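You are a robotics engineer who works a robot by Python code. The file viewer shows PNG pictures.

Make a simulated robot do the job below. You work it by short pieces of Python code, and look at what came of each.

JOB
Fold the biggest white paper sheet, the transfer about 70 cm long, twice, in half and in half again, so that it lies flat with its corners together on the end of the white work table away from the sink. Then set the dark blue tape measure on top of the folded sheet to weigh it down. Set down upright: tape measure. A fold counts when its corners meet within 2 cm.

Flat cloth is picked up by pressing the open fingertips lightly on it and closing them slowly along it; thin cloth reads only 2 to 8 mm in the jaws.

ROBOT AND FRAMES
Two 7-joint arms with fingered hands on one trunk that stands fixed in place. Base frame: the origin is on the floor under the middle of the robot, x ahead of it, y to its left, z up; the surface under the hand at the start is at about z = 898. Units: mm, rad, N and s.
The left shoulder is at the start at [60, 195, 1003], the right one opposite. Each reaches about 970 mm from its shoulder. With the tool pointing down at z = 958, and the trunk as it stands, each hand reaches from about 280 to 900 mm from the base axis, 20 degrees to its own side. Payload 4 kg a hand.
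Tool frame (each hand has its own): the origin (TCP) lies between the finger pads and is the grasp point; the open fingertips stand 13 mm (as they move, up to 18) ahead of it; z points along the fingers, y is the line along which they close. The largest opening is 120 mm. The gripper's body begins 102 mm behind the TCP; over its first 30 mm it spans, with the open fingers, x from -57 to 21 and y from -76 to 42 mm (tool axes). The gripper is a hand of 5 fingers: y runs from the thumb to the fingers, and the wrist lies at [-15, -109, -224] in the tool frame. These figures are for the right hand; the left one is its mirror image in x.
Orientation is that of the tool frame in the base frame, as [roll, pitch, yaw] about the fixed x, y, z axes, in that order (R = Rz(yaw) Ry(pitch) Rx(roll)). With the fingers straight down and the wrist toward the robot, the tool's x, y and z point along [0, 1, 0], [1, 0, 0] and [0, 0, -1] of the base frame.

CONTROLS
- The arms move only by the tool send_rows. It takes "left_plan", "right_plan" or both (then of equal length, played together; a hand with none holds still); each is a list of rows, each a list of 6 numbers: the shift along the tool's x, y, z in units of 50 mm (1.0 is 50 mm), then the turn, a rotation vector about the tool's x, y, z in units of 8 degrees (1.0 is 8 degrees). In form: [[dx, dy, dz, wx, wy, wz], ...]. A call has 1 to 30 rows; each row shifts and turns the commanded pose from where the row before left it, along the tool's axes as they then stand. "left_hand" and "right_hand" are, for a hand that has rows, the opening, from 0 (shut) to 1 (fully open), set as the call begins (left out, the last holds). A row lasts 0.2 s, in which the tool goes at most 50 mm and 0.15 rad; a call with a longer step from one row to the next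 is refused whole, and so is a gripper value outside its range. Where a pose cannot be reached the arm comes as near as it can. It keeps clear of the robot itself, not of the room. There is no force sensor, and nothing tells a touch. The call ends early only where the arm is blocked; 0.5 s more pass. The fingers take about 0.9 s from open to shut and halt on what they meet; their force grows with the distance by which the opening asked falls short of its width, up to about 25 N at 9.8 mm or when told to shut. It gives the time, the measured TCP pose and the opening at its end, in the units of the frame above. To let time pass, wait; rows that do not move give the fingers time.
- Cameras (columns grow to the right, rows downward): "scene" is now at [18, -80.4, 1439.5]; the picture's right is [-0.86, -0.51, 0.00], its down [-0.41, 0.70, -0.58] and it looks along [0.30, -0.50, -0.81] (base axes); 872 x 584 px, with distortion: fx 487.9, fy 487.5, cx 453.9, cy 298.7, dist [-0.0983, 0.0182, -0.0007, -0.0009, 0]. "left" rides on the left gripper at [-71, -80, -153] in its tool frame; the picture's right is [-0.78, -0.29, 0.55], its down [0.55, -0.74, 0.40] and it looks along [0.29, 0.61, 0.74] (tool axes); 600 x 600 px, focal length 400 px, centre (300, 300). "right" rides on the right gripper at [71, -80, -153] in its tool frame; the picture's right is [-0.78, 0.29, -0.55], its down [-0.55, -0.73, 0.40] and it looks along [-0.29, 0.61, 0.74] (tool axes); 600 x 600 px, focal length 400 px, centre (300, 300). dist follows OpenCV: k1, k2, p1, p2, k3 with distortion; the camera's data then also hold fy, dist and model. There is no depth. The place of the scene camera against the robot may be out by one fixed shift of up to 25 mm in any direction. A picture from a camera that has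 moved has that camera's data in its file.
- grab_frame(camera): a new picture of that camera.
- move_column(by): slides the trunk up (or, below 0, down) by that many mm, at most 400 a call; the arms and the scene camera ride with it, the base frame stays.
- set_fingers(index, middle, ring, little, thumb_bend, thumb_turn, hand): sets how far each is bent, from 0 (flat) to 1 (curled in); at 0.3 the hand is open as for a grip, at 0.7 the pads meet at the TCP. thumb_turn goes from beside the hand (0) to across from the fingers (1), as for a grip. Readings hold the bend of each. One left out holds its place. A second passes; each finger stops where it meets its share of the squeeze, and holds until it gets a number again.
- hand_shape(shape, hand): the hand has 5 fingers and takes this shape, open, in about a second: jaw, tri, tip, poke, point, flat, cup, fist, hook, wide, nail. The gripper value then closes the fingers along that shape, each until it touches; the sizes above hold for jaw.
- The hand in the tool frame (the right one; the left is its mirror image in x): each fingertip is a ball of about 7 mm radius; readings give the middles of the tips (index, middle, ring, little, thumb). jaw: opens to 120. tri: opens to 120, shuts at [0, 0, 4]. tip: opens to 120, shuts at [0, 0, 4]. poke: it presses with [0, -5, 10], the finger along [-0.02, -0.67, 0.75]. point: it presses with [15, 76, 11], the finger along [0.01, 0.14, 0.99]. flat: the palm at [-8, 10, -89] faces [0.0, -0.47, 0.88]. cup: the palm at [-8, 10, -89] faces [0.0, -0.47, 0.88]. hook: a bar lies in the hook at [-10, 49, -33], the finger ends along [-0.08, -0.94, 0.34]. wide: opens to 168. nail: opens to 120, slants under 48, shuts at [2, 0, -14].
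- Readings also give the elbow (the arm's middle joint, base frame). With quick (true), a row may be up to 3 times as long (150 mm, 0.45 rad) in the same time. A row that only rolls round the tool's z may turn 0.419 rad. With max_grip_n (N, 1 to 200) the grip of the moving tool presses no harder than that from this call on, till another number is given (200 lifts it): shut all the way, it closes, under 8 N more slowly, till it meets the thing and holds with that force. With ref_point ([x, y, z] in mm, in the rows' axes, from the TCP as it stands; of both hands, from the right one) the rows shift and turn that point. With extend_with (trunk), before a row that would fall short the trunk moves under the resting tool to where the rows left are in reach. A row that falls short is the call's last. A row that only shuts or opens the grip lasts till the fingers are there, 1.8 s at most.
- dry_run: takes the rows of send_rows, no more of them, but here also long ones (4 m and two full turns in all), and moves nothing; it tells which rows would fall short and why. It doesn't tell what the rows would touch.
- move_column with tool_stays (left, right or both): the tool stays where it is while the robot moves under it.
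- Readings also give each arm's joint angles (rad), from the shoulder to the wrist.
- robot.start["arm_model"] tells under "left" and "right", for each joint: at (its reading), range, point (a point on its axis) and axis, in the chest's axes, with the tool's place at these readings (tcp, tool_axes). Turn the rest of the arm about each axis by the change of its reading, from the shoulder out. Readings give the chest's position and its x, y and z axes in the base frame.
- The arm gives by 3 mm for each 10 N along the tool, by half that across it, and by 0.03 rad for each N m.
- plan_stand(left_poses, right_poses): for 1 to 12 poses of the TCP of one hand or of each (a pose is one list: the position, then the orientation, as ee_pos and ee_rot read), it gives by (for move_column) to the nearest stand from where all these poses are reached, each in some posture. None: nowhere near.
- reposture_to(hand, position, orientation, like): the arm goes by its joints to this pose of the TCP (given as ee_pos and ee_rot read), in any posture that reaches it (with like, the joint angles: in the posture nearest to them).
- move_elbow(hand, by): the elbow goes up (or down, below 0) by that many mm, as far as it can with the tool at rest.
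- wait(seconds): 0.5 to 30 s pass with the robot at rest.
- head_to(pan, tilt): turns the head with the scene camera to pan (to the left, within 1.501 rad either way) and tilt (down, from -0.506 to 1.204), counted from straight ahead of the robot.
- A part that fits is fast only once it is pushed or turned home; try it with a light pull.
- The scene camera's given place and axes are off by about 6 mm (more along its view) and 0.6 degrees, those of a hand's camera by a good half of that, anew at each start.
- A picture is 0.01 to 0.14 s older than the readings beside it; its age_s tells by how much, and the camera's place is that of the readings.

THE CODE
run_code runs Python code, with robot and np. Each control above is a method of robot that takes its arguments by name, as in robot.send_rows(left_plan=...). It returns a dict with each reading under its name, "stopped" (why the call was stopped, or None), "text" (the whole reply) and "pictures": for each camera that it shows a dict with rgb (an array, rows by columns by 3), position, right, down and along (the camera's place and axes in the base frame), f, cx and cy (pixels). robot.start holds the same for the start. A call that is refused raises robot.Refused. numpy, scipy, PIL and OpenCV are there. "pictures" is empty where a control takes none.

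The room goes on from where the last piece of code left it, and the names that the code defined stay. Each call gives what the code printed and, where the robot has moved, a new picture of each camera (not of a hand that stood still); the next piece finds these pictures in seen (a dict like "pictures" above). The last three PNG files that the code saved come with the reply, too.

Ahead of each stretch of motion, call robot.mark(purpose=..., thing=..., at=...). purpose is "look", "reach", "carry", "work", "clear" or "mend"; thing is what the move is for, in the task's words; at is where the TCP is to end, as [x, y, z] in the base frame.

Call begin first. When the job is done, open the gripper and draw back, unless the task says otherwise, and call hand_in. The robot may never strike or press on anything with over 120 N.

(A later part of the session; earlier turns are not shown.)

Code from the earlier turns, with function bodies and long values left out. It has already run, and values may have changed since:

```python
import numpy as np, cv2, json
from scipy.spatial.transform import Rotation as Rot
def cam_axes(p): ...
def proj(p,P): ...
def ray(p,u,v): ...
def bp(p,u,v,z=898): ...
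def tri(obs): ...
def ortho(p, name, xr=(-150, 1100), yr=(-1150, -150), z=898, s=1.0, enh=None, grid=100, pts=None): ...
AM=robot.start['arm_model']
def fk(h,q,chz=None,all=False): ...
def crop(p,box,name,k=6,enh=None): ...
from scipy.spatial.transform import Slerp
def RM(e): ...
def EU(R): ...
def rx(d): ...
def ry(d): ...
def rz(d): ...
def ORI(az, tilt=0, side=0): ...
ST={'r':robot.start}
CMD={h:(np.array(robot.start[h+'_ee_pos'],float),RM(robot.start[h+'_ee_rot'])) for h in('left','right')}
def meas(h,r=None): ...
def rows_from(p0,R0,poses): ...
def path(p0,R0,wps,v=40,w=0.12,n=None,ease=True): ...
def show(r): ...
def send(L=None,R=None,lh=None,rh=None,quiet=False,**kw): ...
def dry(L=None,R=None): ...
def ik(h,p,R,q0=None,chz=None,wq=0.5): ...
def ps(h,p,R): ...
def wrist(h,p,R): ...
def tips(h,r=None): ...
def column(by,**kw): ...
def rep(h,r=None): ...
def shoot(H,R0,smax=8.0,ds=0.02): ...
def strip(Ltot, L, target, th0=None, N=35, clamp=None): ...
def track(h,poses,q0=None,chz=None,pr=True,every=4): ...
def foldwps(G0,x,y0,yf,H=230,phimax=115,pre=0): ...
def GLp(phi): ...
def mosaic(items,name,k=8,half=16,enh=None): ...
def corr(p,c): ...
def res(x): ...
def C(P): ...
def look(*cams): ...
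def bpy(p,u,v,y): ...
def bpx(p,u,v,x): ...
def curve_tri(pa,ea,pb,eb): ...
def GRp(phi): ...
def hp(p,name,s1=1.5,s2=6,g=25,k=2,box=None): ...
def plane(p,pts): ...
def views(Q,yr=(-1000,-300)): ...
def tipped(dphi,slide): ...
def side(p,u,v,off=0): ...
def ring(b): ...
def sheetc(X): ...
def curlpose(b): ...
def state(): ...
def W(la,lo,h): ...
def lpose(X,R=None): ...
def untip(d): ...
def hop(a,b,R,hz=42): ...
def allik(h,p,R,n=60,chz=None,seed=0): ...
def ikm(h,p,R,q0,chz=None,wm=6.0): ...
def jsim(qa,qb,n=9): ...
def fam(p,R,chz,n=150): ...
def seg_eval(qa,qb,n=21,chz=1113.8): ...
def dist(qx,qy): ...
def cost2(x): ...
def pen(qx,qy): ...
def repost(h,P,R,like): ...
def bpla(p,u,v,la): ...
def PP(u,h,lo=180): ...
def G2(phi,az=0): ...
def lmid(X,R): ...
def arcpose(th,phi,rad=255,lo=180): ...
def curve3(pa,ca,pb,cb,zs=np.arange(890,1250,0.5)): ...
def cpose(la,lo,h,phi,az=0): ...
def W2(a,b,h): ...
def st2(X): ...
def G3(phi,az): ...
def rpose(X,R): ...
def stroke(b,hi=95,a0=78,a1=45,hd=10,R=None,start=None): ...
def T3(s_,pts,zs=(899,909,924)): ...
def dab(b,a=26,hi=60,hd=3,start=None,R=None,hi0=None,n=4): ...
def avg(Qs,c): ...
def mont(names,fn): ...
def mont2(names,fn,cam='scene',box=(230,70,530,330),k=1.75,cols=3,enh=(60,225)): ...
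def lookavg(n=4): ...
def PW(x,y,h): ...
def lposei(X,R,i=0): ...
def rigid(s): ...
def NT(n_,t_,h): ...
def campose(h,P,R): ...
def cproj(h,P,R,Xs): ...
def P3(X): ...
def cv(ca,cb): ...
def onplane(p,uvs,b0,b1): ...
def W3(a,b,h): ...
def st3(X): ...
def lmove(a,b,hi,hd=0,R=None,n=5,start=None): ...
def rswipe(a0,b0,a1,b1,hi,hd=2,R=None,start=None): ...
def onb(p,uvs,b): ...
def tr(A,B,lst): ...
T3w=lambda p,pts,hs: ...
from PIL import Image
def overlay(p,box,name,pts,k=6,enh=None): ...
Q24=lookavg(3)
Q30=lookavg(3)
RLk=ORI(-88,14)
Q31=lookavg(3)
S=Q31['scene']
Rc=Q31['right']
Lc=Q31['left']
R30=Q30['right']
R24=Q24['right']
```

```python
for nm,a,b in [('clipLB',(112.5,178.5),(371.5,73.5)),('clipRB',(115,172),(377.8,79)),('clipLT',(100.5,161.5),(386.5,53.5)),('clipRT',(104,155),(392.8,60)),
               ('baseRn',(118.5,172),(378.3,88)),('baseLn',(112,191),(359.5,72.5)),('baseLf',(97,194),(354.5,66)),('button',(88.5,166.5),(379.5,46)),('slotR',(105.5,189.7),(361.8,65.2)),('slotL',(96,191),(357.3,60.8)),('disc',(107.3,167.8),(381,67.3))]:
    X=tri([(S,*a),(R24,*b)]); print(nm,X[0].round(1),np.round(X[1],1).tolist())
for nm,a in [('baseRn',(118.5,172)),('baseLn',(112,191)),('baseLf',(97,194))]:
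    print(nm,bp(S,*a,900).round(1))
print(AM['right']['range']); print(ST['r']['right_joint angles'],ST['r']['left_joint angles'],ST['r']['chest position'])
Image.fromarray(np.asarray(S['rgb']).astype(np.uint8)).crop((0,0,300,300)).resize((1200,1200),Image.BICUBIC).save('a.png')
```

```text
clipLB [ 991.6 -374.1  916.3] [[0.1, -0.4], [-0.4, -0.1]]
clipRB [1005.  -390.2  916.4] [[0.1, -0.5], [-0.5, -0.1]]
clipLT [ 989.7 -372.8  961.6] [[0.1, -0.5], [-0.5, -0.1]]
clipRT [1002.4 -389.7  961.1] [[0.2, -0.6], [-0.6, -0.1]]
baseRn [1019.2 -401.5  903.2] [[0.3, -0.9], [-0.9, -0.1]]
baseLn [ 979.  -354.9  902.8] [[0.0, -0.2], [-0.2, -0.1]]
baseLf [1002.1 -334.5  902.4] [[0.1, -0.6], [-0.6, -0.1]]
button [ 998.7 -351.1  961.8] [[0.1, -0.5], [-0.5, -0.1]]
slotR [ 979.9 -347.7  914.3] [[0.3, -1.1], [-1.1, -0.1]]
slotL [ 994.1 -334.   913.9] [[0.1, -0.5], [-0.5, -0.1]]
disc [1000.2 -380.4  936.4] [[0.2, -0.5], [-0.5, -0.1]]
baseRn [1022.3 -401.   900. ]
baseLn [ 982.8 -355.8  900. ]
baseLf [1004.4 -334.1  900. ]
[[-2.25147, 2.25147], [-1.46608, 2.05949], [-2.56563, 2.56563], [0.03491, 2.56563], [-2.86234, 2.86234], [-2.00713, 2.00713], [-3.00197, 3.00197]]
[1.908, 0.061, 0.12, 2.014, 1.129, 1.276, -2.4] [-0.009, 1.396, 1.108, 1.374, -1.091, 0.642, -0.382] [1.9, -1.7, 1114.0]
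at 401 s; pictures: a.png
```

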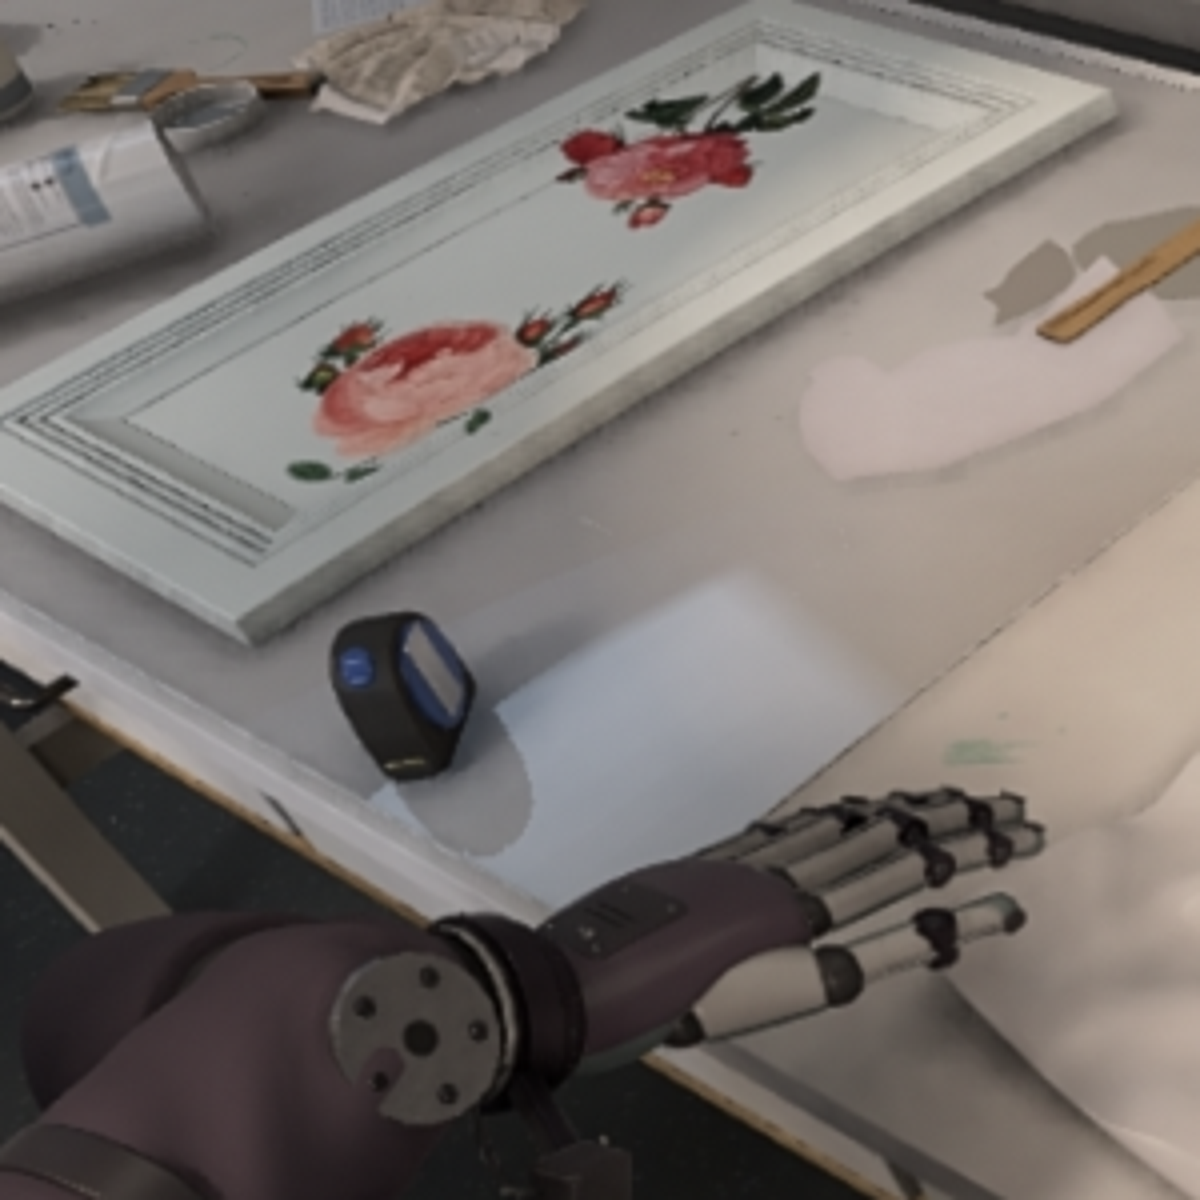

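```python
def SIDE(psi,p,r):
    psi,p,r=np.radians([psi,p,r])
    z=np.array([np.cos(p)*np.cos(psi),np.cos(p)*np.sin(psi),-np.sin(p)]); y0=np.array([np.sin(psi),-np.cos(psi),0]); x0=np.cross(y0,z)
    y=np.cos(r)*y0+np.sin(r)*x0; return np.stack([np.cross(y,z),y,z],1)
TC=np.array([1011,-367.5,934.])
pts=fk('right',ST['r']['right_joint angles'],1114,True)[2]; print(pts.round())
best=[]
for psi in (22,27,32,37,41):
  for p in (20,28):
    for off in (18,26):
        R=SIDE(psi,p,7); P=TC-R@np.array([-2,off,7])
        res=[]
        for q0 in ([1.3,0.3,0,0.3,0,0.5,0],[1.3,0.3,1,0.3,-1,0.5,-1],[1.3,.3,0,.3,1.2,.6,-2],[1.3,.3,0,.3,-1.2,.6,1]):
            q,e=ik('right',P,R,q0,1005,wq=0.05); res.append((e,q))
        e,q=min(res,key=lambda t:t[0]); w=fk('right',q,1005,True)[2]
        tipsz=[(P+R@np.array(t))[2] for t in ([6,off+41,8],[-11,off+41,8],[-27,off+41,2],[-43,off+43,-16],[0,off-41,5],[-58,40,-70])]
        print(psi,p,off,P.round(),'e %.1f'%e,'q4 %.2f'%q[3],'d %.0f'%np.linalg.norm(w[5]-w[1]),np.round(tipsz))
```

```text
[[  59. -137.  958.]
 [  59. -194. 1114.]
 [  57. -236. 1211.]
 [  44. -367. 1423.]
 [  19. -468. 1363.]
 [ -46. -572. 1147.]
 [  12. -576. 1109.]]
22 20 18 [ 998. -353.  936.] e 0.0 q4 0.37 d 710 [946. 930. 917. 909. 932. 911.]
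22 20 26 [ 995. -346.  935.] e 0.0 q4 0.24 d 705 [946. 930. 917. 909. 932. 910.]
22 28 18 [ 998. -353.  937.] e 0.0 q4 0.16 d 718 [945. 930. 919. 913. 932. 923.]
22 28 26 [ 995. -346.  936.] e 0.0 q4 0.09 d 713 [945. 930. 919. 913. 932. 923.]
27 20 18 [ 997. -354.  936.] e 0.0 q4 0.31 d 713 [946. 930. 917. 909. 932. 911.]
27 20 26 [ 993. -347.  935.] e 0.0 q4 0.44 d 708 [946. 930. 917. 909. 932. 910.]
27 28 18 [ 997. -354.  937.] e 0.0 q4 0.26 d 720 [945. 930. 919. 913. 932. 923.]
27 28 26 [ 993. -347.  936.] e 0.0 q4 0.20 d 715 [945. 930. 919. 913. 932. 923.]
32 20 18 [ 996. -356.  936.] e 0.0 q4 0.27 d 719 [946. 930. 917. 909. 932. 911.]
32 20 26 [ 991. -349.  935.] e 0.0 q4 0.45 d 713 [946. 930. 917. 909. 932. 910.]
32 28 18 [ 996. -355.  937.] e 2.4 q4 0.39 d 723 [945. 930. 919. 913. 932. 923.]
32 28 26 [ 991. -349.  936.] e 0.0 q4 0.28 d 719 [945. 930. 919. 913. 932. 923.]
37 20 18 [ 995. -357.  936.] e 4.1 q4 0.39 d 723 [946. 930. 917. 909. 932. 911.]
37 20 26 [ 990. -351.  935.] e 0.0 q4 0.45 d 721 [946. 930. 917. 909. 932. 910.]
37 28 18 [ 995. -357.  937.] e 8.6 q4 0.39 d 723 [945. 930. 919. 913. 932. 923.]
37 28 26 [ 990. -351.  936.] e 3.0 q4 0.39 d 723 [945. 930. 919. 913. 932. 923.]
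41 20 18 [ 994. -358.  936.] e 10.8 q4 0.39 d 723 [946. 930. 917. 909. 932. 911.]
41 20 26 [ 989. -352.  935.] e 5.1 q4 0.39 d 723 [946. 930. 917. 909. 932. 910.]
41 28 18 [ 994. -358.  937.] e 14.5 q4 0.39 d 723 [945. 930. 919. 913. 932. 923.]
41 28 26 [ 989. -352.  936.] e 8.8 q4 0.39 d 723 [945. 930. 919. 913. 932. 923.]
at 401 s; pictures: none, as the robot has not moved
```

```python
RG=SIDE(28,21,7); PG=TC-RG@np.array([-2,22,8]); print(PG)
u=np.array([np.cos(np.radians(33)),np.sin(np.radians(33)),0])
PP=PG-85*u+[0,0,14]
p0,R0=CMD['right']; print(p0)
Rm=Slerp([0,1],Rot.from_matrix([R0,RG]))(0.6).as_matrix()
pr=path(p0,R0,[(np.array([450,-540,1085]),Rm),(np.array([760,-470,1040]),RG),(PP,RG)],v=46,w=0.13)
ap=path(*pr[-1],[(PG-35*u+[0,0,2],RG),(PG,RG)],n=5)
print(len(pr)); o=track('right',pr+ap,every=3)
print(dry(R=pr+ap))
```

```text
[ 993.81952373 -351.62815314  936.21714058]
[ 135.58024835 -569.45891896  970.26539097]
20
   0 [ 158. -569.  985.] e 0 [ 1.88  0.04  0.15  2.02  1.15  1.26 -2.3 ] elb [  50. -360. 1427.] wr [ -24. -575. 1154.]
   3 [ 284. -560. 1049.] e 0 [ 1.75 -0.07  0.29  1.99  1.28  1.15 -1.8 ] elb [  68. -329. 1442.] wr [  82. -582. 1194.]
   6 [ 411. -545. 1083.] e 0 [ 1.61 -0.03  0.44  1.94  1.43  0.92 -1.46] elb [  75. -339. 1437.] wr [ 192. -573. 1198.]
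   9 [ 542. -525. 1080.] e 0 [ 1.43  0.18  0.58  1.84  1.62  0.61 -1.39] elb [  93. -396. 1403.] wr [ 311. -550. 1170.]
   12 [ 675. -494. 1059.] e 0 [ 1.18  0.49  0.58  1.65  2.03  0.41 -1.66] elb [ 152. -456. 1334.] wr [ 436. -512. 1127.]
   15 [ 798. -457. 1027.] e 0 [ 0.86  0.77  0.42  1.39  2.43  0.4  -1.91] elb [ 247. -456. 1262.] wr [ 555. -466. 1081.]
   18 [ 907. -406.  962.] e 0 [ 0.63  1.13  0.36  0.93  2.5   0.3  -1.98] elb [ 337. -409. 1160.] wr [ 664. -415. 1016.]
   21 [ 950. -380.  941.] e 0 [ 0.56  1.34  0.48  0.59  2.34  0.16 -1.94] elb [ 366. -371. 1100.] wr [ 707. -389.  995.]
   24 [ 994. -352.  936.] e 12 [ 0.44  1.67  1.15  0.21  2.7   0.04 -2.97] elb [ 390. -286. 1028.] wr [ 742. -352.  997.]
right hand would fall short: row 19, 20, 21, 22, 23, 24, 25 (row 19: the arm would meet the other arm; short by 28.0 mm and 0.0 rad; the last pose is in reach with the trunk moved by -100.0 mm; with extend_with the robot looks for a place from which the rows are in reach)
right fingertips at the last pose, as now bent (base frame): [[1034.0, -459.0, 971.0], [1040.0, -472.0, 949.0], [1025.0, -473.0, 929.0], [994.0, -465.0, 910.0], [1000.0, -426.0, 1008.0]]
at 401 s; pictures: scene
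```

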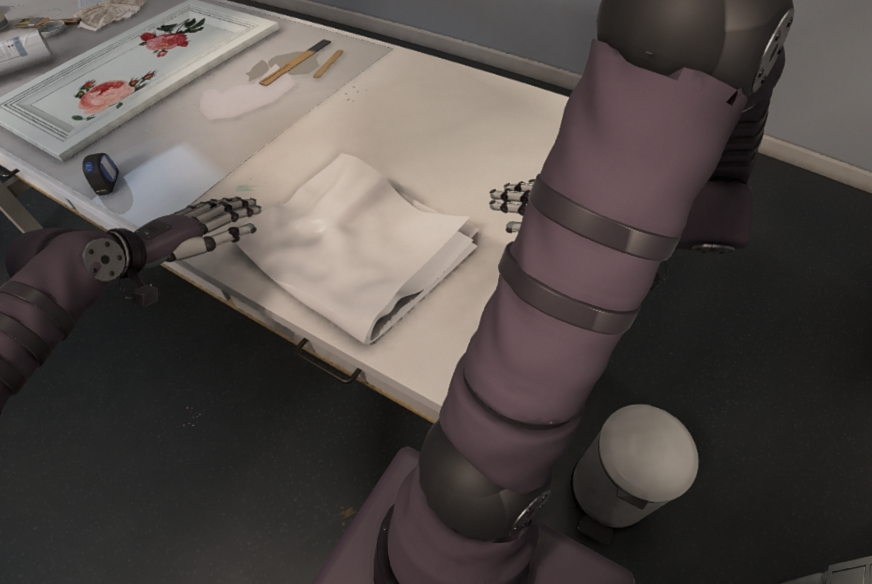

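```python
robot.mark(purpose='reach',thing='dark blue tape measure',at=PG.round().tolist())
r=robot.hand_shape(shape='jaw',hand='right'); ST['r']=r
p0,R0=CMD['right']
PPh=PP+[0,0,100]
pr=path(p0,R0,[(np.array([430,-545,1085]),Rm),(np.array([760,-470,1075]),RG),(PPh,RG)],v=46,w=0.13)
RLw=ORI(-80,12)
pl=path(*CMD['left'],[lpose([565,-300,1040],RLk),lpose([470,-90,1075],RLw)],v=40)
print(len(pl),len(pr)); t=dry(L=pl+[pl[-1]]*(len(pr)-len(pl)),R=pr); print(t)
if t.startswith('every'):
    r=send(L=pl,R=pr,rh=1.0)
    print(r['right_elbow'],r['left_elbow'],r['right_joint angles'],r['chest position'])
```

```text
11 20
every row is in reach
left fingertips at the last pose, as now bent (base frame): [[444.0, -80.0, 1077.0], [469.0, -89.0, 1074.0], [489.0, -73.0, 1076.0], [507.0, -43.0, 1086.0], [403.0, -41.0, 1095.0]]
right fingertips at the last pose, as now bent (base frame): [[961.0, -450.0, 1063.0], [958.0, -456.0, 1047.0], [951.0, -465.0, 1033.0], [931.0, -477.0, 1026.0], [892.0, -338.0, 1048.0]]
left [ 439.7   30.1 1027.9] [ 2.932e+00 -1.000e-03  1.740e-01] w 114.1 err [1.5 1.8 3.6] 0.1 q [ 1.11  0.81  1.68  2.37 -0.81  0.61 -0.36] elb [ 207.  477. 1270.]
right [ 921.6 -395.9 1052.4] [ 2.839 -1.186  0.816] w 113.2 err [-0.9  2.   2.2] 0.1 q [ 0.55  0.99  0.3   0.94  2.56  0.18 -1.94] elb [ 333. -398. 1210.]
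clock 406.6 chest [2.2, -0.6, 1113.3] stopped None
[333.3, -398.0, 1210.3] [207.2, 476.6, 1269.9] [0.545, 0.99, 0.305, 0.935, 2.564, 0.183, -1.943] [2.2, -0.6, 1113.3]
at 407 s; pictures: scene, right, left
```

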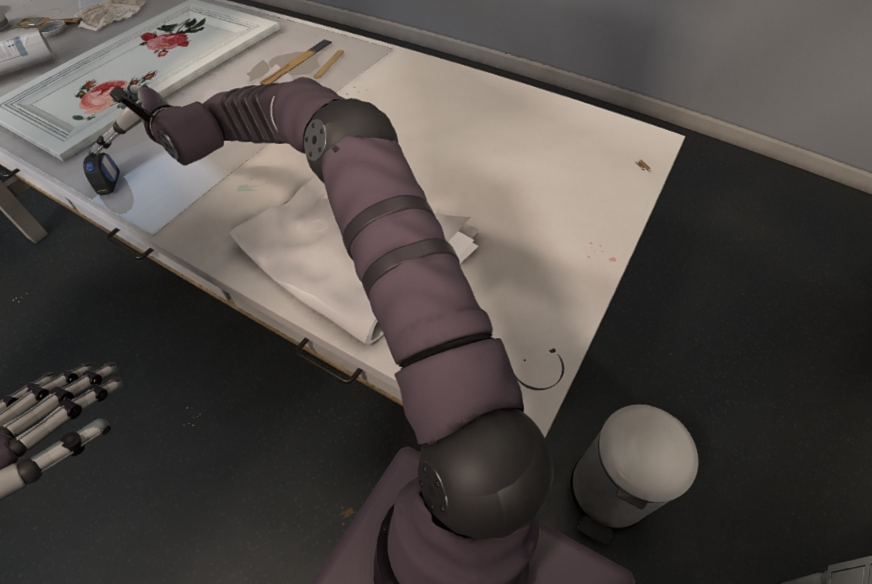

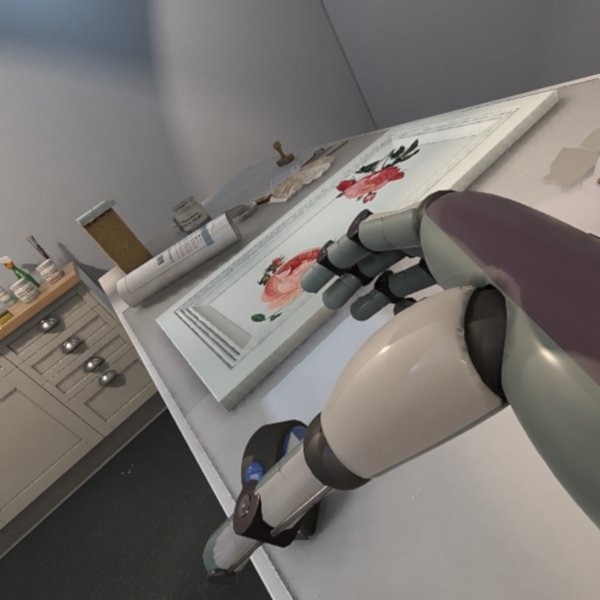

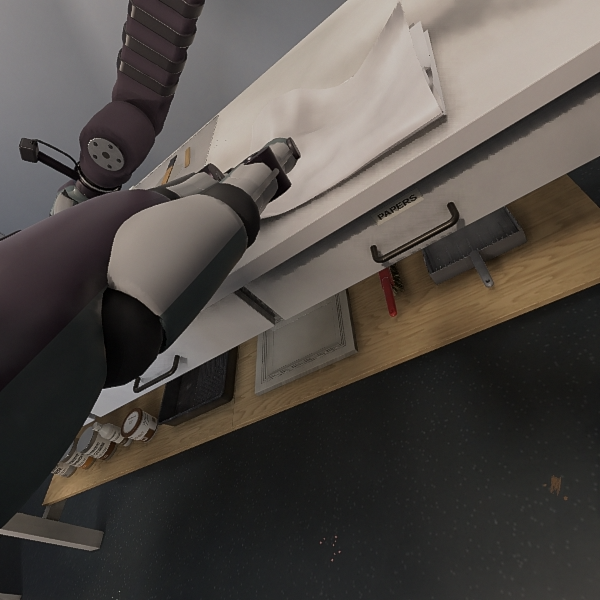

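```python
robot.mark(purpose='reach',thing='dark blue tape measure',at=PG.round().tolist())
r=column(-100)
Q32=lookavg(3)
print(meas('right')[0],CMD['right'][0],r['right_elbow'])
Rc=Q32['right']
pts=[('Ln',[979,-355,903]),('Lf',[1002,-334.5,902.4]),('Rn',[1019,-401.5,903]),('btn',[998.7,-351,962]),('cLB',[991.6,-374,916]),('cRB',[1005,-390,916]),('cLT',[989.7,-372.8,961.6]),('cRT',[1002.4,-389.7,961])]
overlay(Rc,(150,200,450,500),'a.png',[(n,np.array(x,float)) for n,x in pts],k=4,enh=(0,220))
ap=path(*CMD['right'],[(PG-35*u+[0,0,2],RG),(PG,RG)],n=5)
print(dry(R=ap))
```

```text
left [438.7  31.  930.3] [ 2.932e+00 -1.000e-03  1.740e-01] w 114.1 err [0.5 2.7 7.8] 0.1 q [ 1.11  0.81  1.68  2.37 -0.8   0.61 -0.36] elb [ 209.  474. 1173.]
right [ 921.2 -396.9  952.1] [ 2.827 -1.181  0.826] w 113.2 err [-1.3  1.   3.7] 0.3 q [ 0.54  0.99  0.29  0.93  2.55  0.18 -1.92] elb [ 336. -393. 1119.]
clock 408.5 chest [3.1, 0.3, 1011.5] stopped None
[ 921.2 -396.9  952.1] [ 922.53252545 -397.92247112  948.41714058] [336.4, -392.7, 1118.6]
every row is in reach
right fingertips at the last pose, as now bent (base frame): [[1031.0, -403.0, 951.0], [1027.0, -408.0, 935.0], [1019.0, -416.0, 921.0], [1001.0, -428.0, 914.0], [959.0, -292.0, 931.0]]
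at 412 s; pictures: scene, right, left, a.png
```

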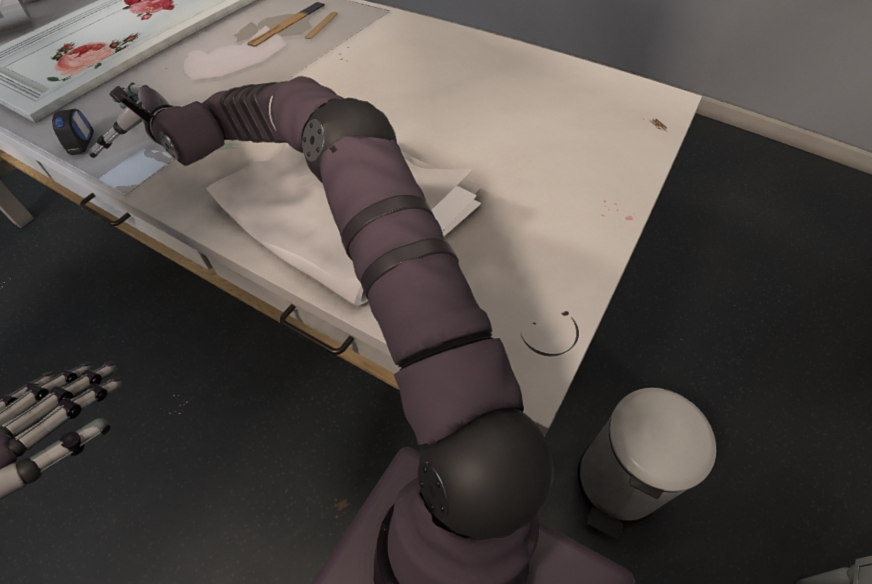

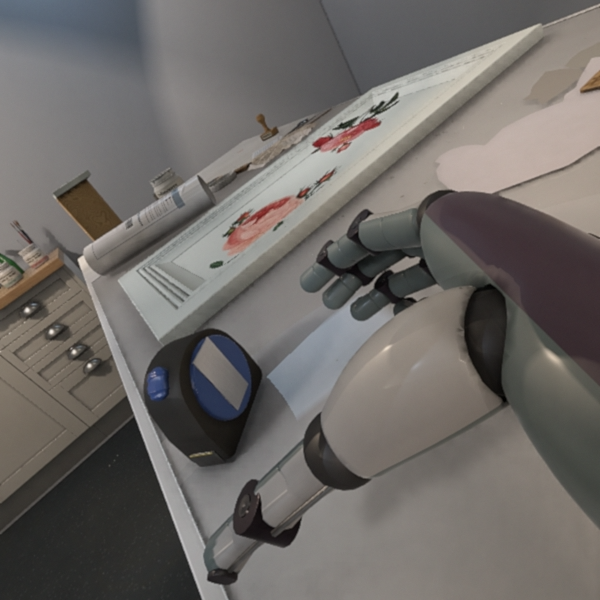

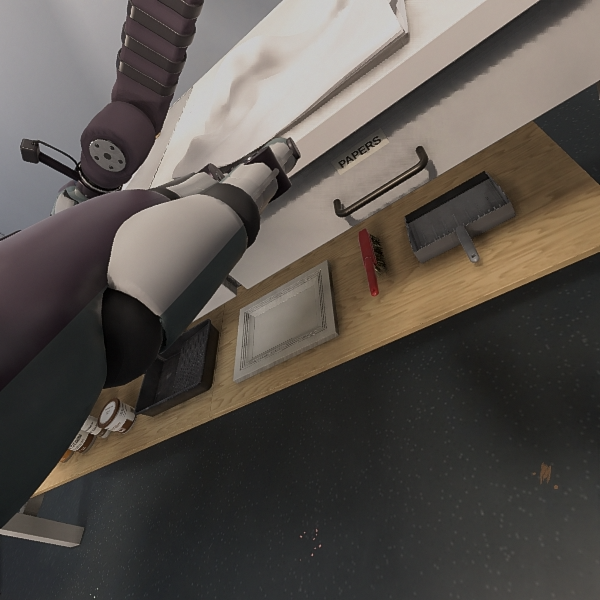

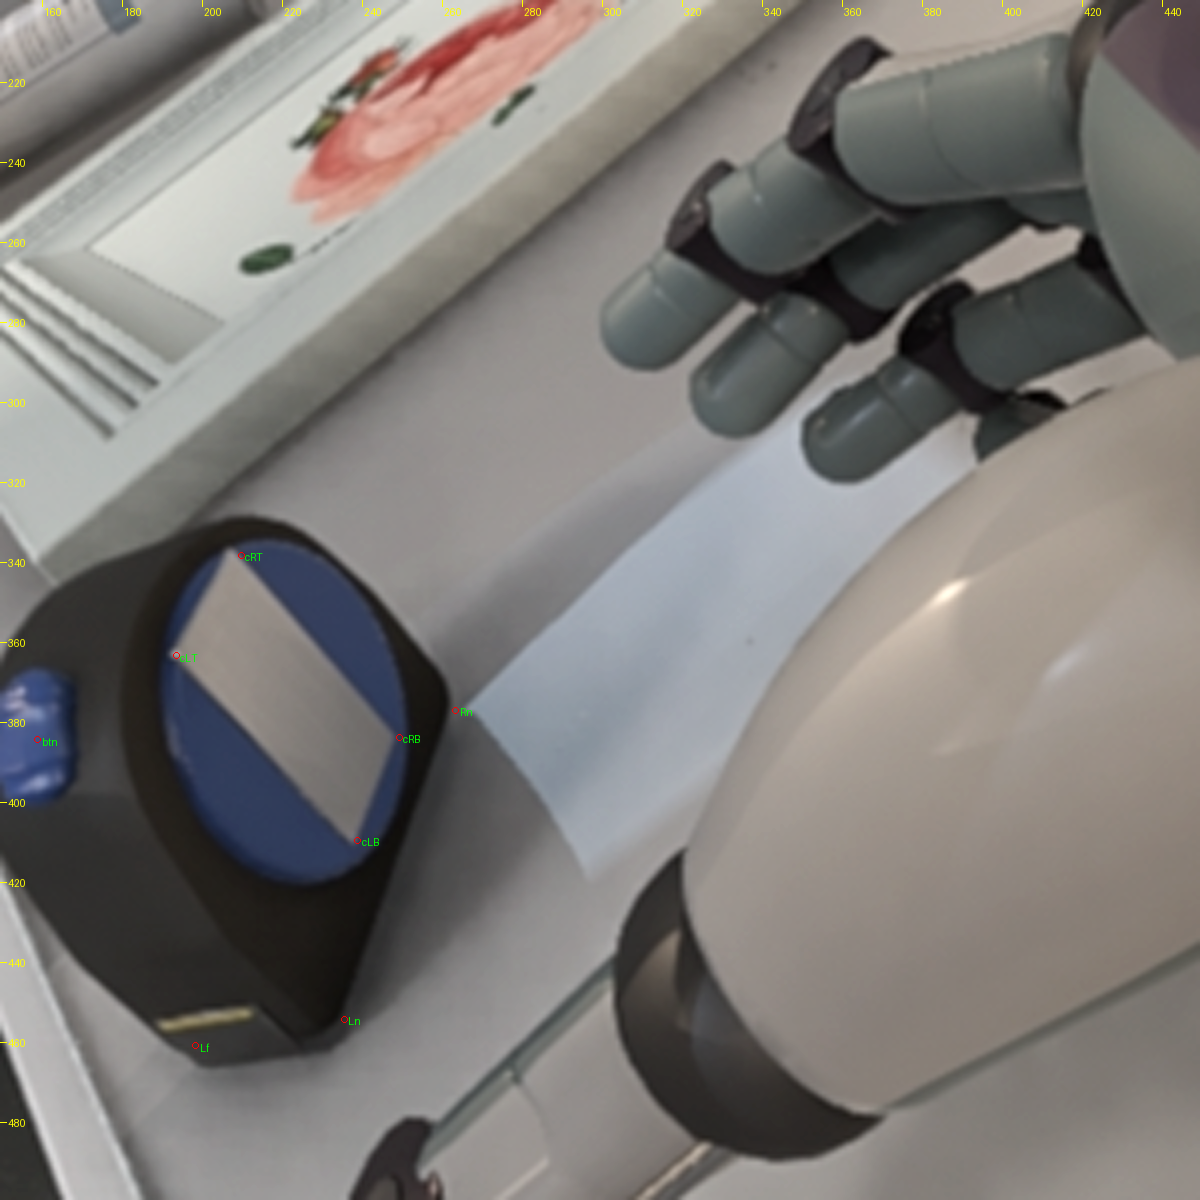

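```python
el=np.array([np.cos(np.radians(-49.3)),np.sin(np.radians(-49.3)),0]); et=np.array([-el[1],el[0],0])
ft=np.array(ST['r']['right_fingertips']); print(ft)
for psi,p,ro,off,dep in [(28,21,7,16,2),(26,18,9,16,2),(24,18,9,16,0),(30,18,9,17,3),(28,16,11,16,2),(32,16,11,17,4),(22,18,9,15,0)]:
    R=SIDE(psi,p,ro); P=TC-R@np.array([-2,off,dep])
    T=np.array([P+R@t for t in ft]); th=P+R@np.array([0,off-41,6])
    ap=path(*CMD['right'],[(P-35*u+[0,0,2],R),(P,R)],n=5)
    print(psi,p,ro,off,dep,P.round(),[(round((t-TC)@el),round((t-TC)@et),round(t[2])) for t in list(T[:4])+[th]],dry(R=ap).split('\n')[0][:150])
```

```text
[[  6.4  66.4   4.7]
 [-10.8  66.9   5. ]
 [-27.6  68.1   0.9]
 [-42.7  68.9 -17.4]
 [  0.2 -67.    0.8]]
28 21 7 16 2 [1002. -354.  935.] [(49, -3, 947), (51, -9, 931), (52, -20, 917), (49, -42, 909), (-39, 12, 930)] right hand would fall short: row 5 (row 5: joint 5 at its end (1 is at the shoulder); short by 9.0 mm and 0.0 rad; another posture of the arm reaches 
26 18 9 16 2 [1002. -354.  934.] [(49, -5, 949), (51, -11, 932), (52, -20, 918), (50, -42, 910), (-39, 13, 929)] right hand would fall short: row 5 (row 5: the arm is stretched; short by 7.0 mm and 0.0 rad; another posture of the arm reaches the last pose; with e
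24 18 9 16 0 [1004. -353.  933.] [(49, -5, 948), (51, -11, 932), (52, -20, 917), (49, -42, 909), (-38, 16, 928)] right hand would fall short: row 5 (row 5: the arm is stretched; short by 7.0 mm and 0.0 rad; another posture of the arm reaches the last pose; with e
30 18 9 17 3 [1000. -354.  934.] [(48, -2, 949), (50, -8, 933), (52, -17, 918), (51, -40, 910), (-40, 9, 929)] right hand would fall short: row 5 (row 5: joint 7 at its end (1 is at the shoulder); short by 10.0 mm and 0.0 rad; another posture of the arm reaches
28 16 11 16 2 [1001. -354.  934.] [(48, -3, 950), (51, -8, 934), (54, -17, 920), (52, -39, 911), (-39, 11, 927)] right hand would fall short: row 5 (row 5: the arm is stretched; short by 10.0 mm and 0.0 rad; another posture of the arm reaches the last pose; with 
32 16 11 17 4 [ 998. -355.  934.] [(47, -2, 951), (50, -6, 935), (53, -15, 920), (54, -37, 911), (-40, 6, 928)] right hand would fall short: row 4, 5 (row 4: joint 7 at its end (1 is at the shoulder); short by 12.0 mm and 0.0 rad; another posture of the arm reac
22 18 9 15 0 [1005. -354.  934.] [(50, -7, 948), (51, -13, 932), (52, -22, 918), (48, -44, 909), (-37, 17, 928)] right hand would fall short: row 5 (row 5: the arm is stretched; short by 5.0 mm and 0.0 rad; another posture of the arm reaches the last pose; with e
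at 414 s; pictures: scene
```

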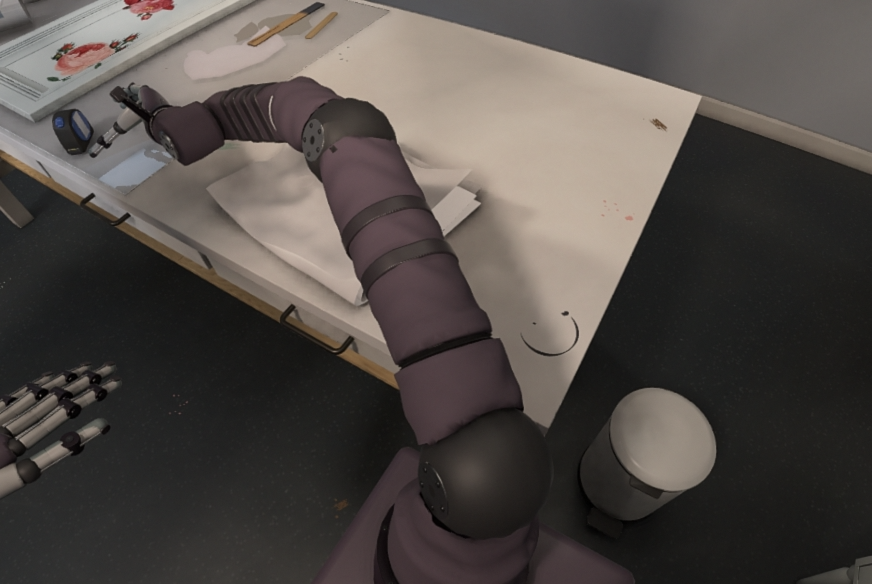

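```python
for psi,p,ro,off,dep in [(28,21,7,28,3),(30,20,7,28,4),(32,20,7,28,5),(30,20,7,30,2),(32,18,8,30,3),(34,18,8,30,4),(28,18,8,28,1),(31,18,8,32,2)]:
    R=SIDE(psi,p,ro); P=TC-R@np.array([-3,off,dep])
    T=[P+R@np.array(t) for t in ([6,off+41,4],[-11,off+41,4],[-27,off+41,0],[-43,off+41,-17],[0,off-41,5])]
    ap=path(*CMD['right'],[(P-35*u+[0,0,2],R),(P,R)],n=5)
    print(psi,p,ro,off,dep,P.round(),[(round((t-TC)@el),round((t-TC)@et),round(t[2])) for t in T],dry(R=ap).split('\n')[0][:110])
```

```text
28 21 7 28 3 [ 995. -344.  935.] [(40, -3, 947), (41, -9, 931), (40, -19, 918), (38, -40, 909), (-40, 10, 931)] every row is in reach
30 20 7 28 4 [ 994. -345.  935.] [(40, -3, 947), (41, -9, 931), (41, -18, 918), (39, -40, 909), (-40, 8, 932)] every row is in reach
32 20 7 28 5 [ 992. -346.  935.] [(40, -2, 947), (41, -8, 932), (41, -18, 918), (40, -39, 909), (-41, 6, 932)] every row is in reach
30 20 7 30 2 [ 994. -342.  934.] [(40, -1, 946), (41, -7, 931), (41, -16, 917), (39, -38, 908), (-40, 10, 931)] every row is in reach
32 18 8 30 3 [ 992. -344.  934.] [(40, -1, 948), (41, -6, 932), (42, -15, 918), (41, -36, 908), (-40, 7, 931)] every row is in reach
34 18 8 30 4 [ 991. -345.  934.] [(40, 0, 948), (41, -6, 932), (43, -14, 918), (42, -36, 908), (-41, 5, 931)] right hand would fall short: row 5 (row 5: joint 7 at its end (1 is at the shoulder); short by 5.0 mm and 0.0 
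28 18 8 28 1 [ 997. -343.  933.] [(40, -1, 947), (41, -7, 931), (41, -16, 917), (39, -37, 907), (-39, 12, 930)] every row is in reach
31 18 8 32 2 [ 992. -341.  933.] [(40, 0, 947), (41, -6, 931), (42, -15, 917), (41, -36, 908), (-40, 9, 930)] every row is in reach
at 417 s; pictures: scene
```

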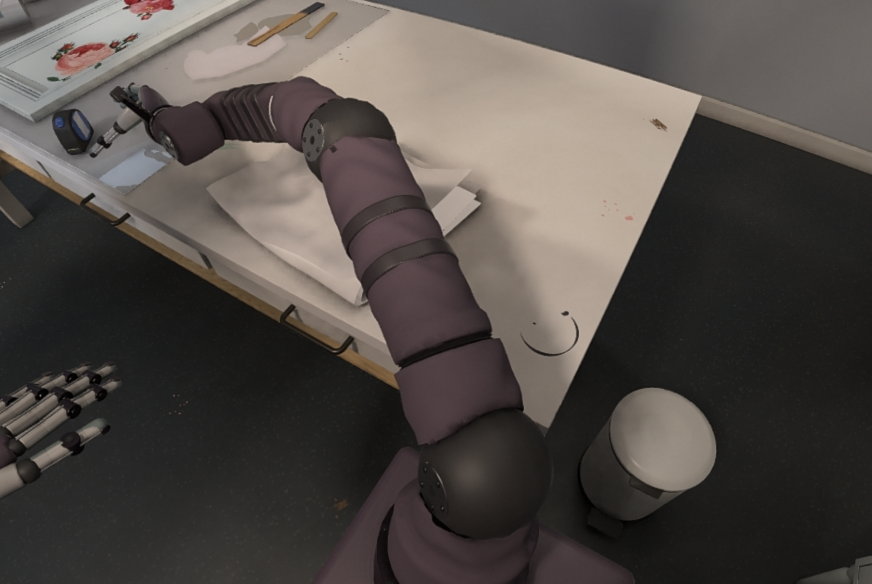

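```python
RG=SIDE(32,20,7); PG=TC+[0,0,1]-RG@np.array([-3,29,4])
robot.mark(purpose='reach',thing='dark blue tape measure',at=PG.round().tolist())
r=robot.hand_shape(shape='wide',hand='right'); ST['r']=r
print(r['right_fingertips'],r['right_width'])
u=np.array([np.cos(np.radians(38)),np.sin(np.radians(38)),0])
ap=path(*CMD['right'],[(PG-40*u+[0,0,3],RG),(PG,RG)],n=7)
t=dry(R=ap); print(t)
if t.startswith('every'):
    r=send(R=ap,rh=0.92)
    print([(round((t-TC)@el),round((t-TC)@et),round(t[2])) for t in tips('right')])
    Q33=lookavg(2); crop(Q33['right'],(100,200,450,560),'a.png',k=3,enh=(0,220))
```

```text
[[5.8, 90.2, -12.2], [-11.4, 90.2, -11.1], [-28.2, 90.8, -15.5], [-45.0, 84.5, -30.6], [-0.7, -89.4, -15.4]] 167.5
every row is in reach
right fingertips at the last pose, as now bent (base frame): [[1033.0, -421.0, 959.0], [1029.0, -426.0, 943.0], [1023.0, -433.0, 929.0], [1005.0, -440.0, 917.0], [928.0, -277.0, 934.0]]
left [438.8  31.  929.6] [2.932 0.    0.173] w 114.1 err [0.6 2.7 7.1] 0.1 q [ 1.11  0.81  1.68  2.37 -0.8   0.61 -0.36] elb [ 209.  474. 1173.]
right [ 991.4 -343.   940.1] [ 2.82  -1.198  0.905] w 154.6 err [-0.8  1.9  4.3] 0.3 q [ 0.41  1.53  1.25  0.17  2.41 -0.17 -2.76] elb [ 398. -295.  978.]
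clock 420.4 chest [3.3, 0.6, 1011.6] stopped None
[(51, -12, 958), (52, -17, 941), (53, -29, 928), (49, -49, 918), (-116, 0, 934)]
at 421 s; pictures: scene, right, a.png
```

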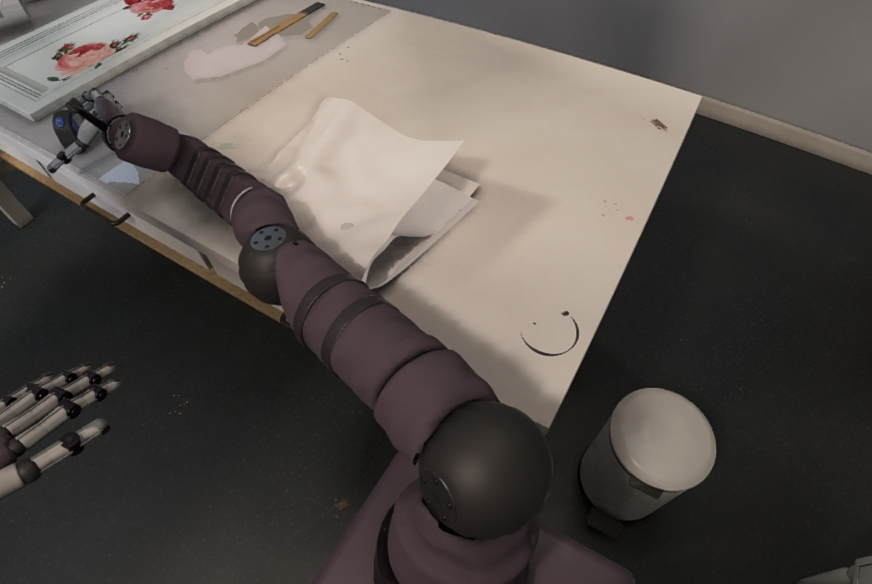

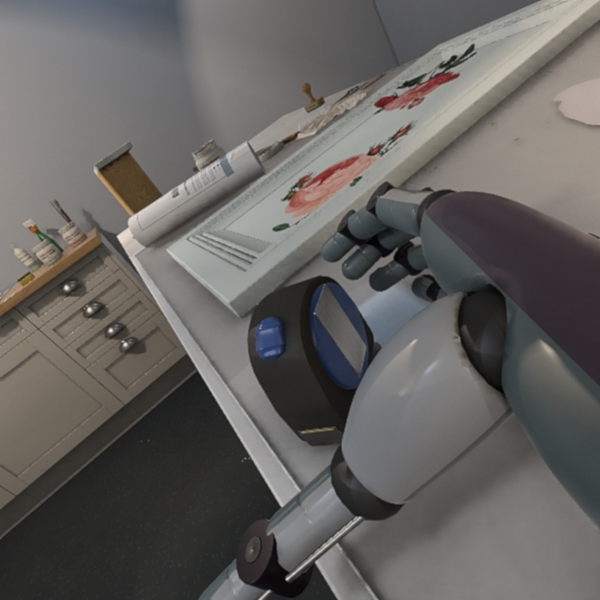

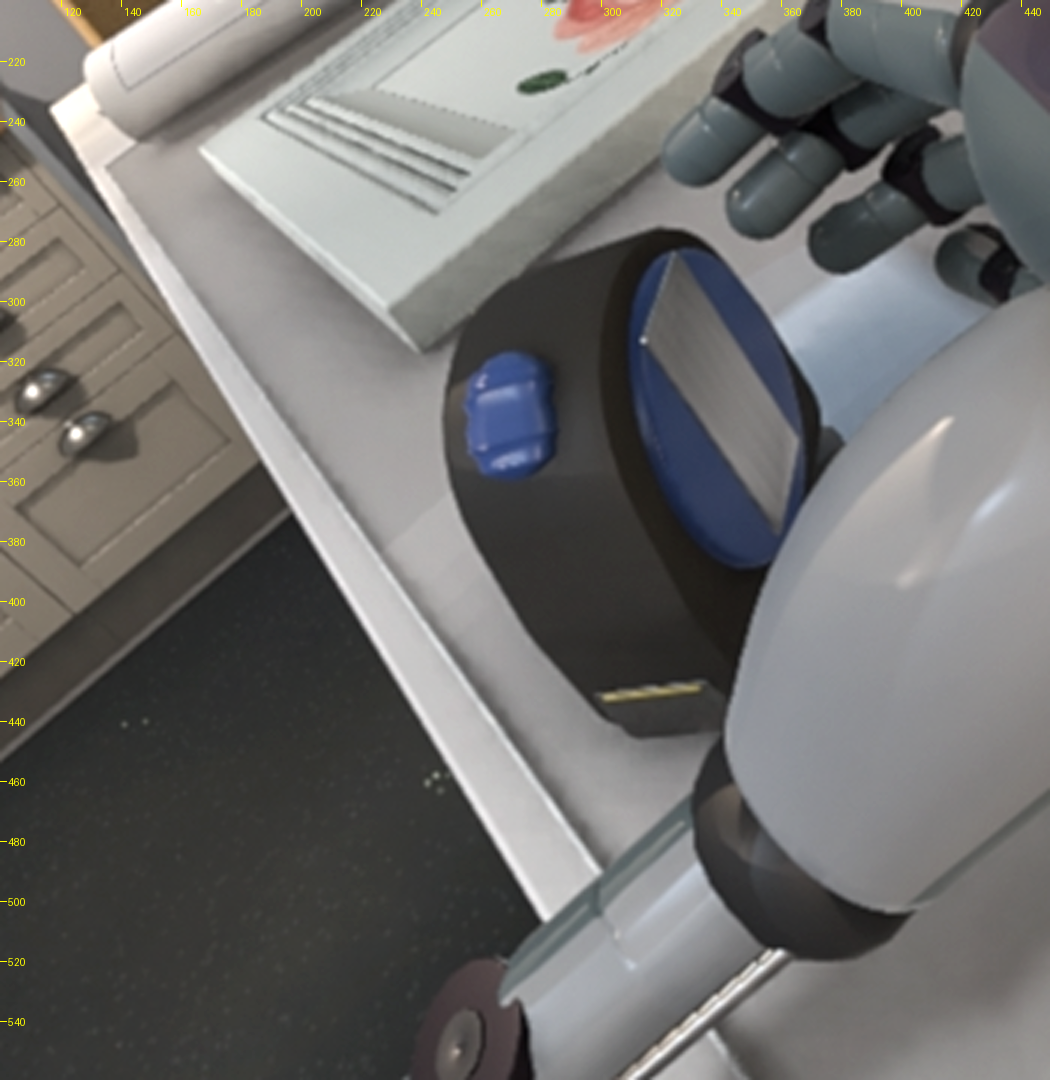

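```python
robot.mark(purpose='reach',thing='dark blue tape measure',at=PG.round().tolist())
r=send(R=[CMD['right']],rh=0.0,max_grip_n=18)
print(r['right_fingertips'],r['right_bend'])
print([(round((t-TC)@el),round((t-TC)@et),round(t[2])) for t in tips('right')])
Q34=lookavg(2); crop(Q34['right'],(150,200,450,500),'a.png',k=4,enh=(0,220))
```

```text
left [438.9  31.  929.5] [2.932 0.    0.173] w 114.1 err [0.7 2.7 7. ] 0.1 q [ 1.11  0.81  1.68  2.37 -0.8   0.61 -0.36] elb [ 209.  474. 1173.]
right [ 991.5 -344.2  939.9] [ 2.813 -1.198  0.912] w 77.7 err [-0.7  0.7  4.1] 0.3 q [ 0.41  1.53  1.25  0.18  2.41 -0.16 -2.76] elb [ 398. -295.  978.]
clock 426.7 chest [3.3, 0.6, 1011.6] stopped None
[[6.6, 53.9, 6.2], [-10.9, 55.5, 4.4], [-27.2, 56.7, 0.4], [-43.3, 56.1, -14.7], [1.8, -22.1, 2.8]] [0.38, 0.37, 0.37, 0.4, 0.53, 1.0]
[(23, 3, 950), (26, -5, 935), (28, -15, 921), (26, -35, 911), (-52, 6, 938)]
at 427 s; pictures: scene, right, a.png
```

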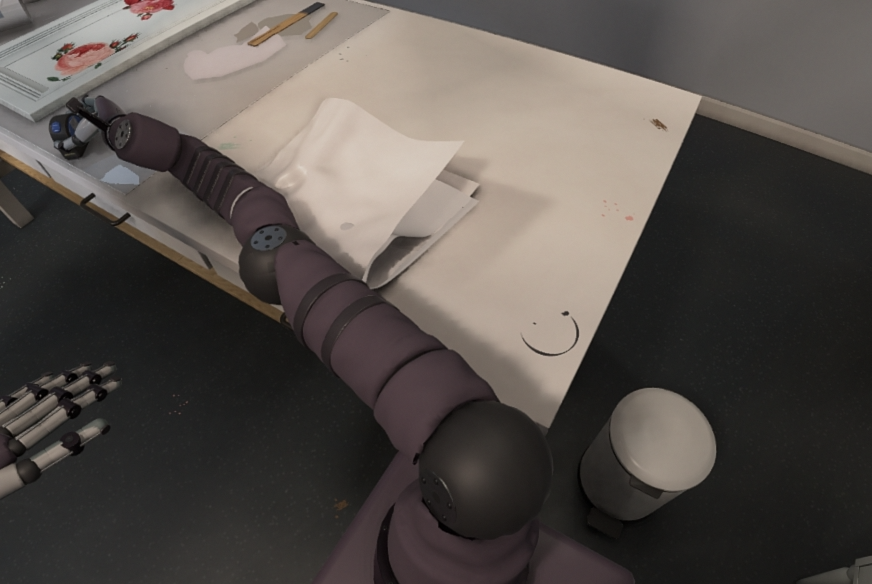

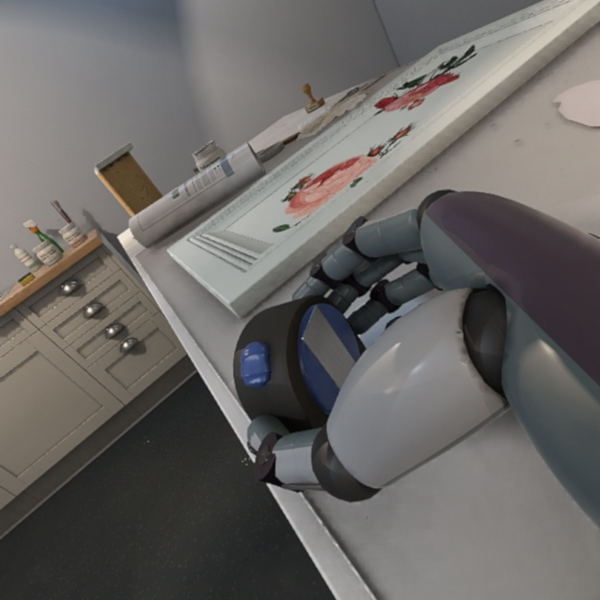

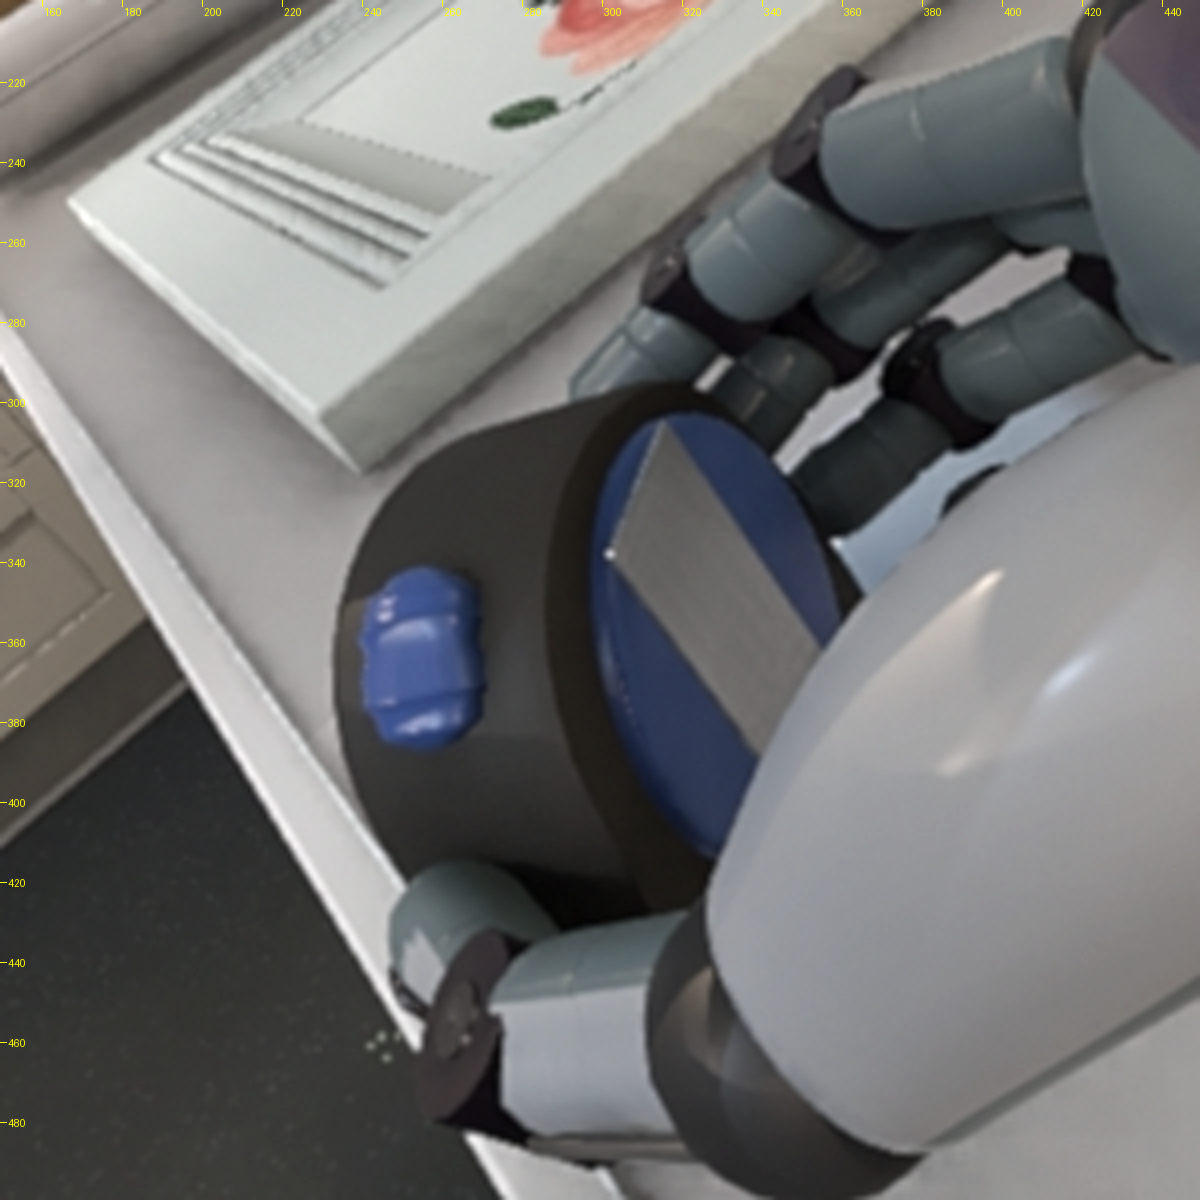

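```python
robot.mark(purpose='carry',thing='dark blue tape measure',at=(CMD['right'][0]+[0,0,110]).round().tolist())
r=column(110)
print(r['right_fingertips'])
Q35=lookavg(2); crop(Q35['right'],(150,200,450,500),'a.png',k=4,enh=(0,220))
```

```text
left [ 439.6   30.6 1038.5] [2.932 0.    0.173] w 114.1 err [1.4 2.3 4.8] 0.1 q [ 1.11  0.81  1.68  2.37 -0.8   0.61 -0.36] elb [ 206.  477. 1283.]
right [ 992.1 -343.5 1047.2] [ 2.823 -1.197  0.901] w 77.4 err [-0.1  1.4  0.2] 0.3 q [ 0.4   1.53  1.22  0.17  2.46 -0.17 -2.78] elb [ 398. -294. 1087.]
clock 428.6 chest [3.6, -0.8, 1122.8] stopped None
[[5.0, 53.7, 5.9], [-10.9, 55.5, 4.4], [-28.5, 56.2, 0.1], [-43.3, 56.1, -14.7], [-0.4, -22.0, 2.7]]
at 429 s; pictures: scene, right, left, a.png
```

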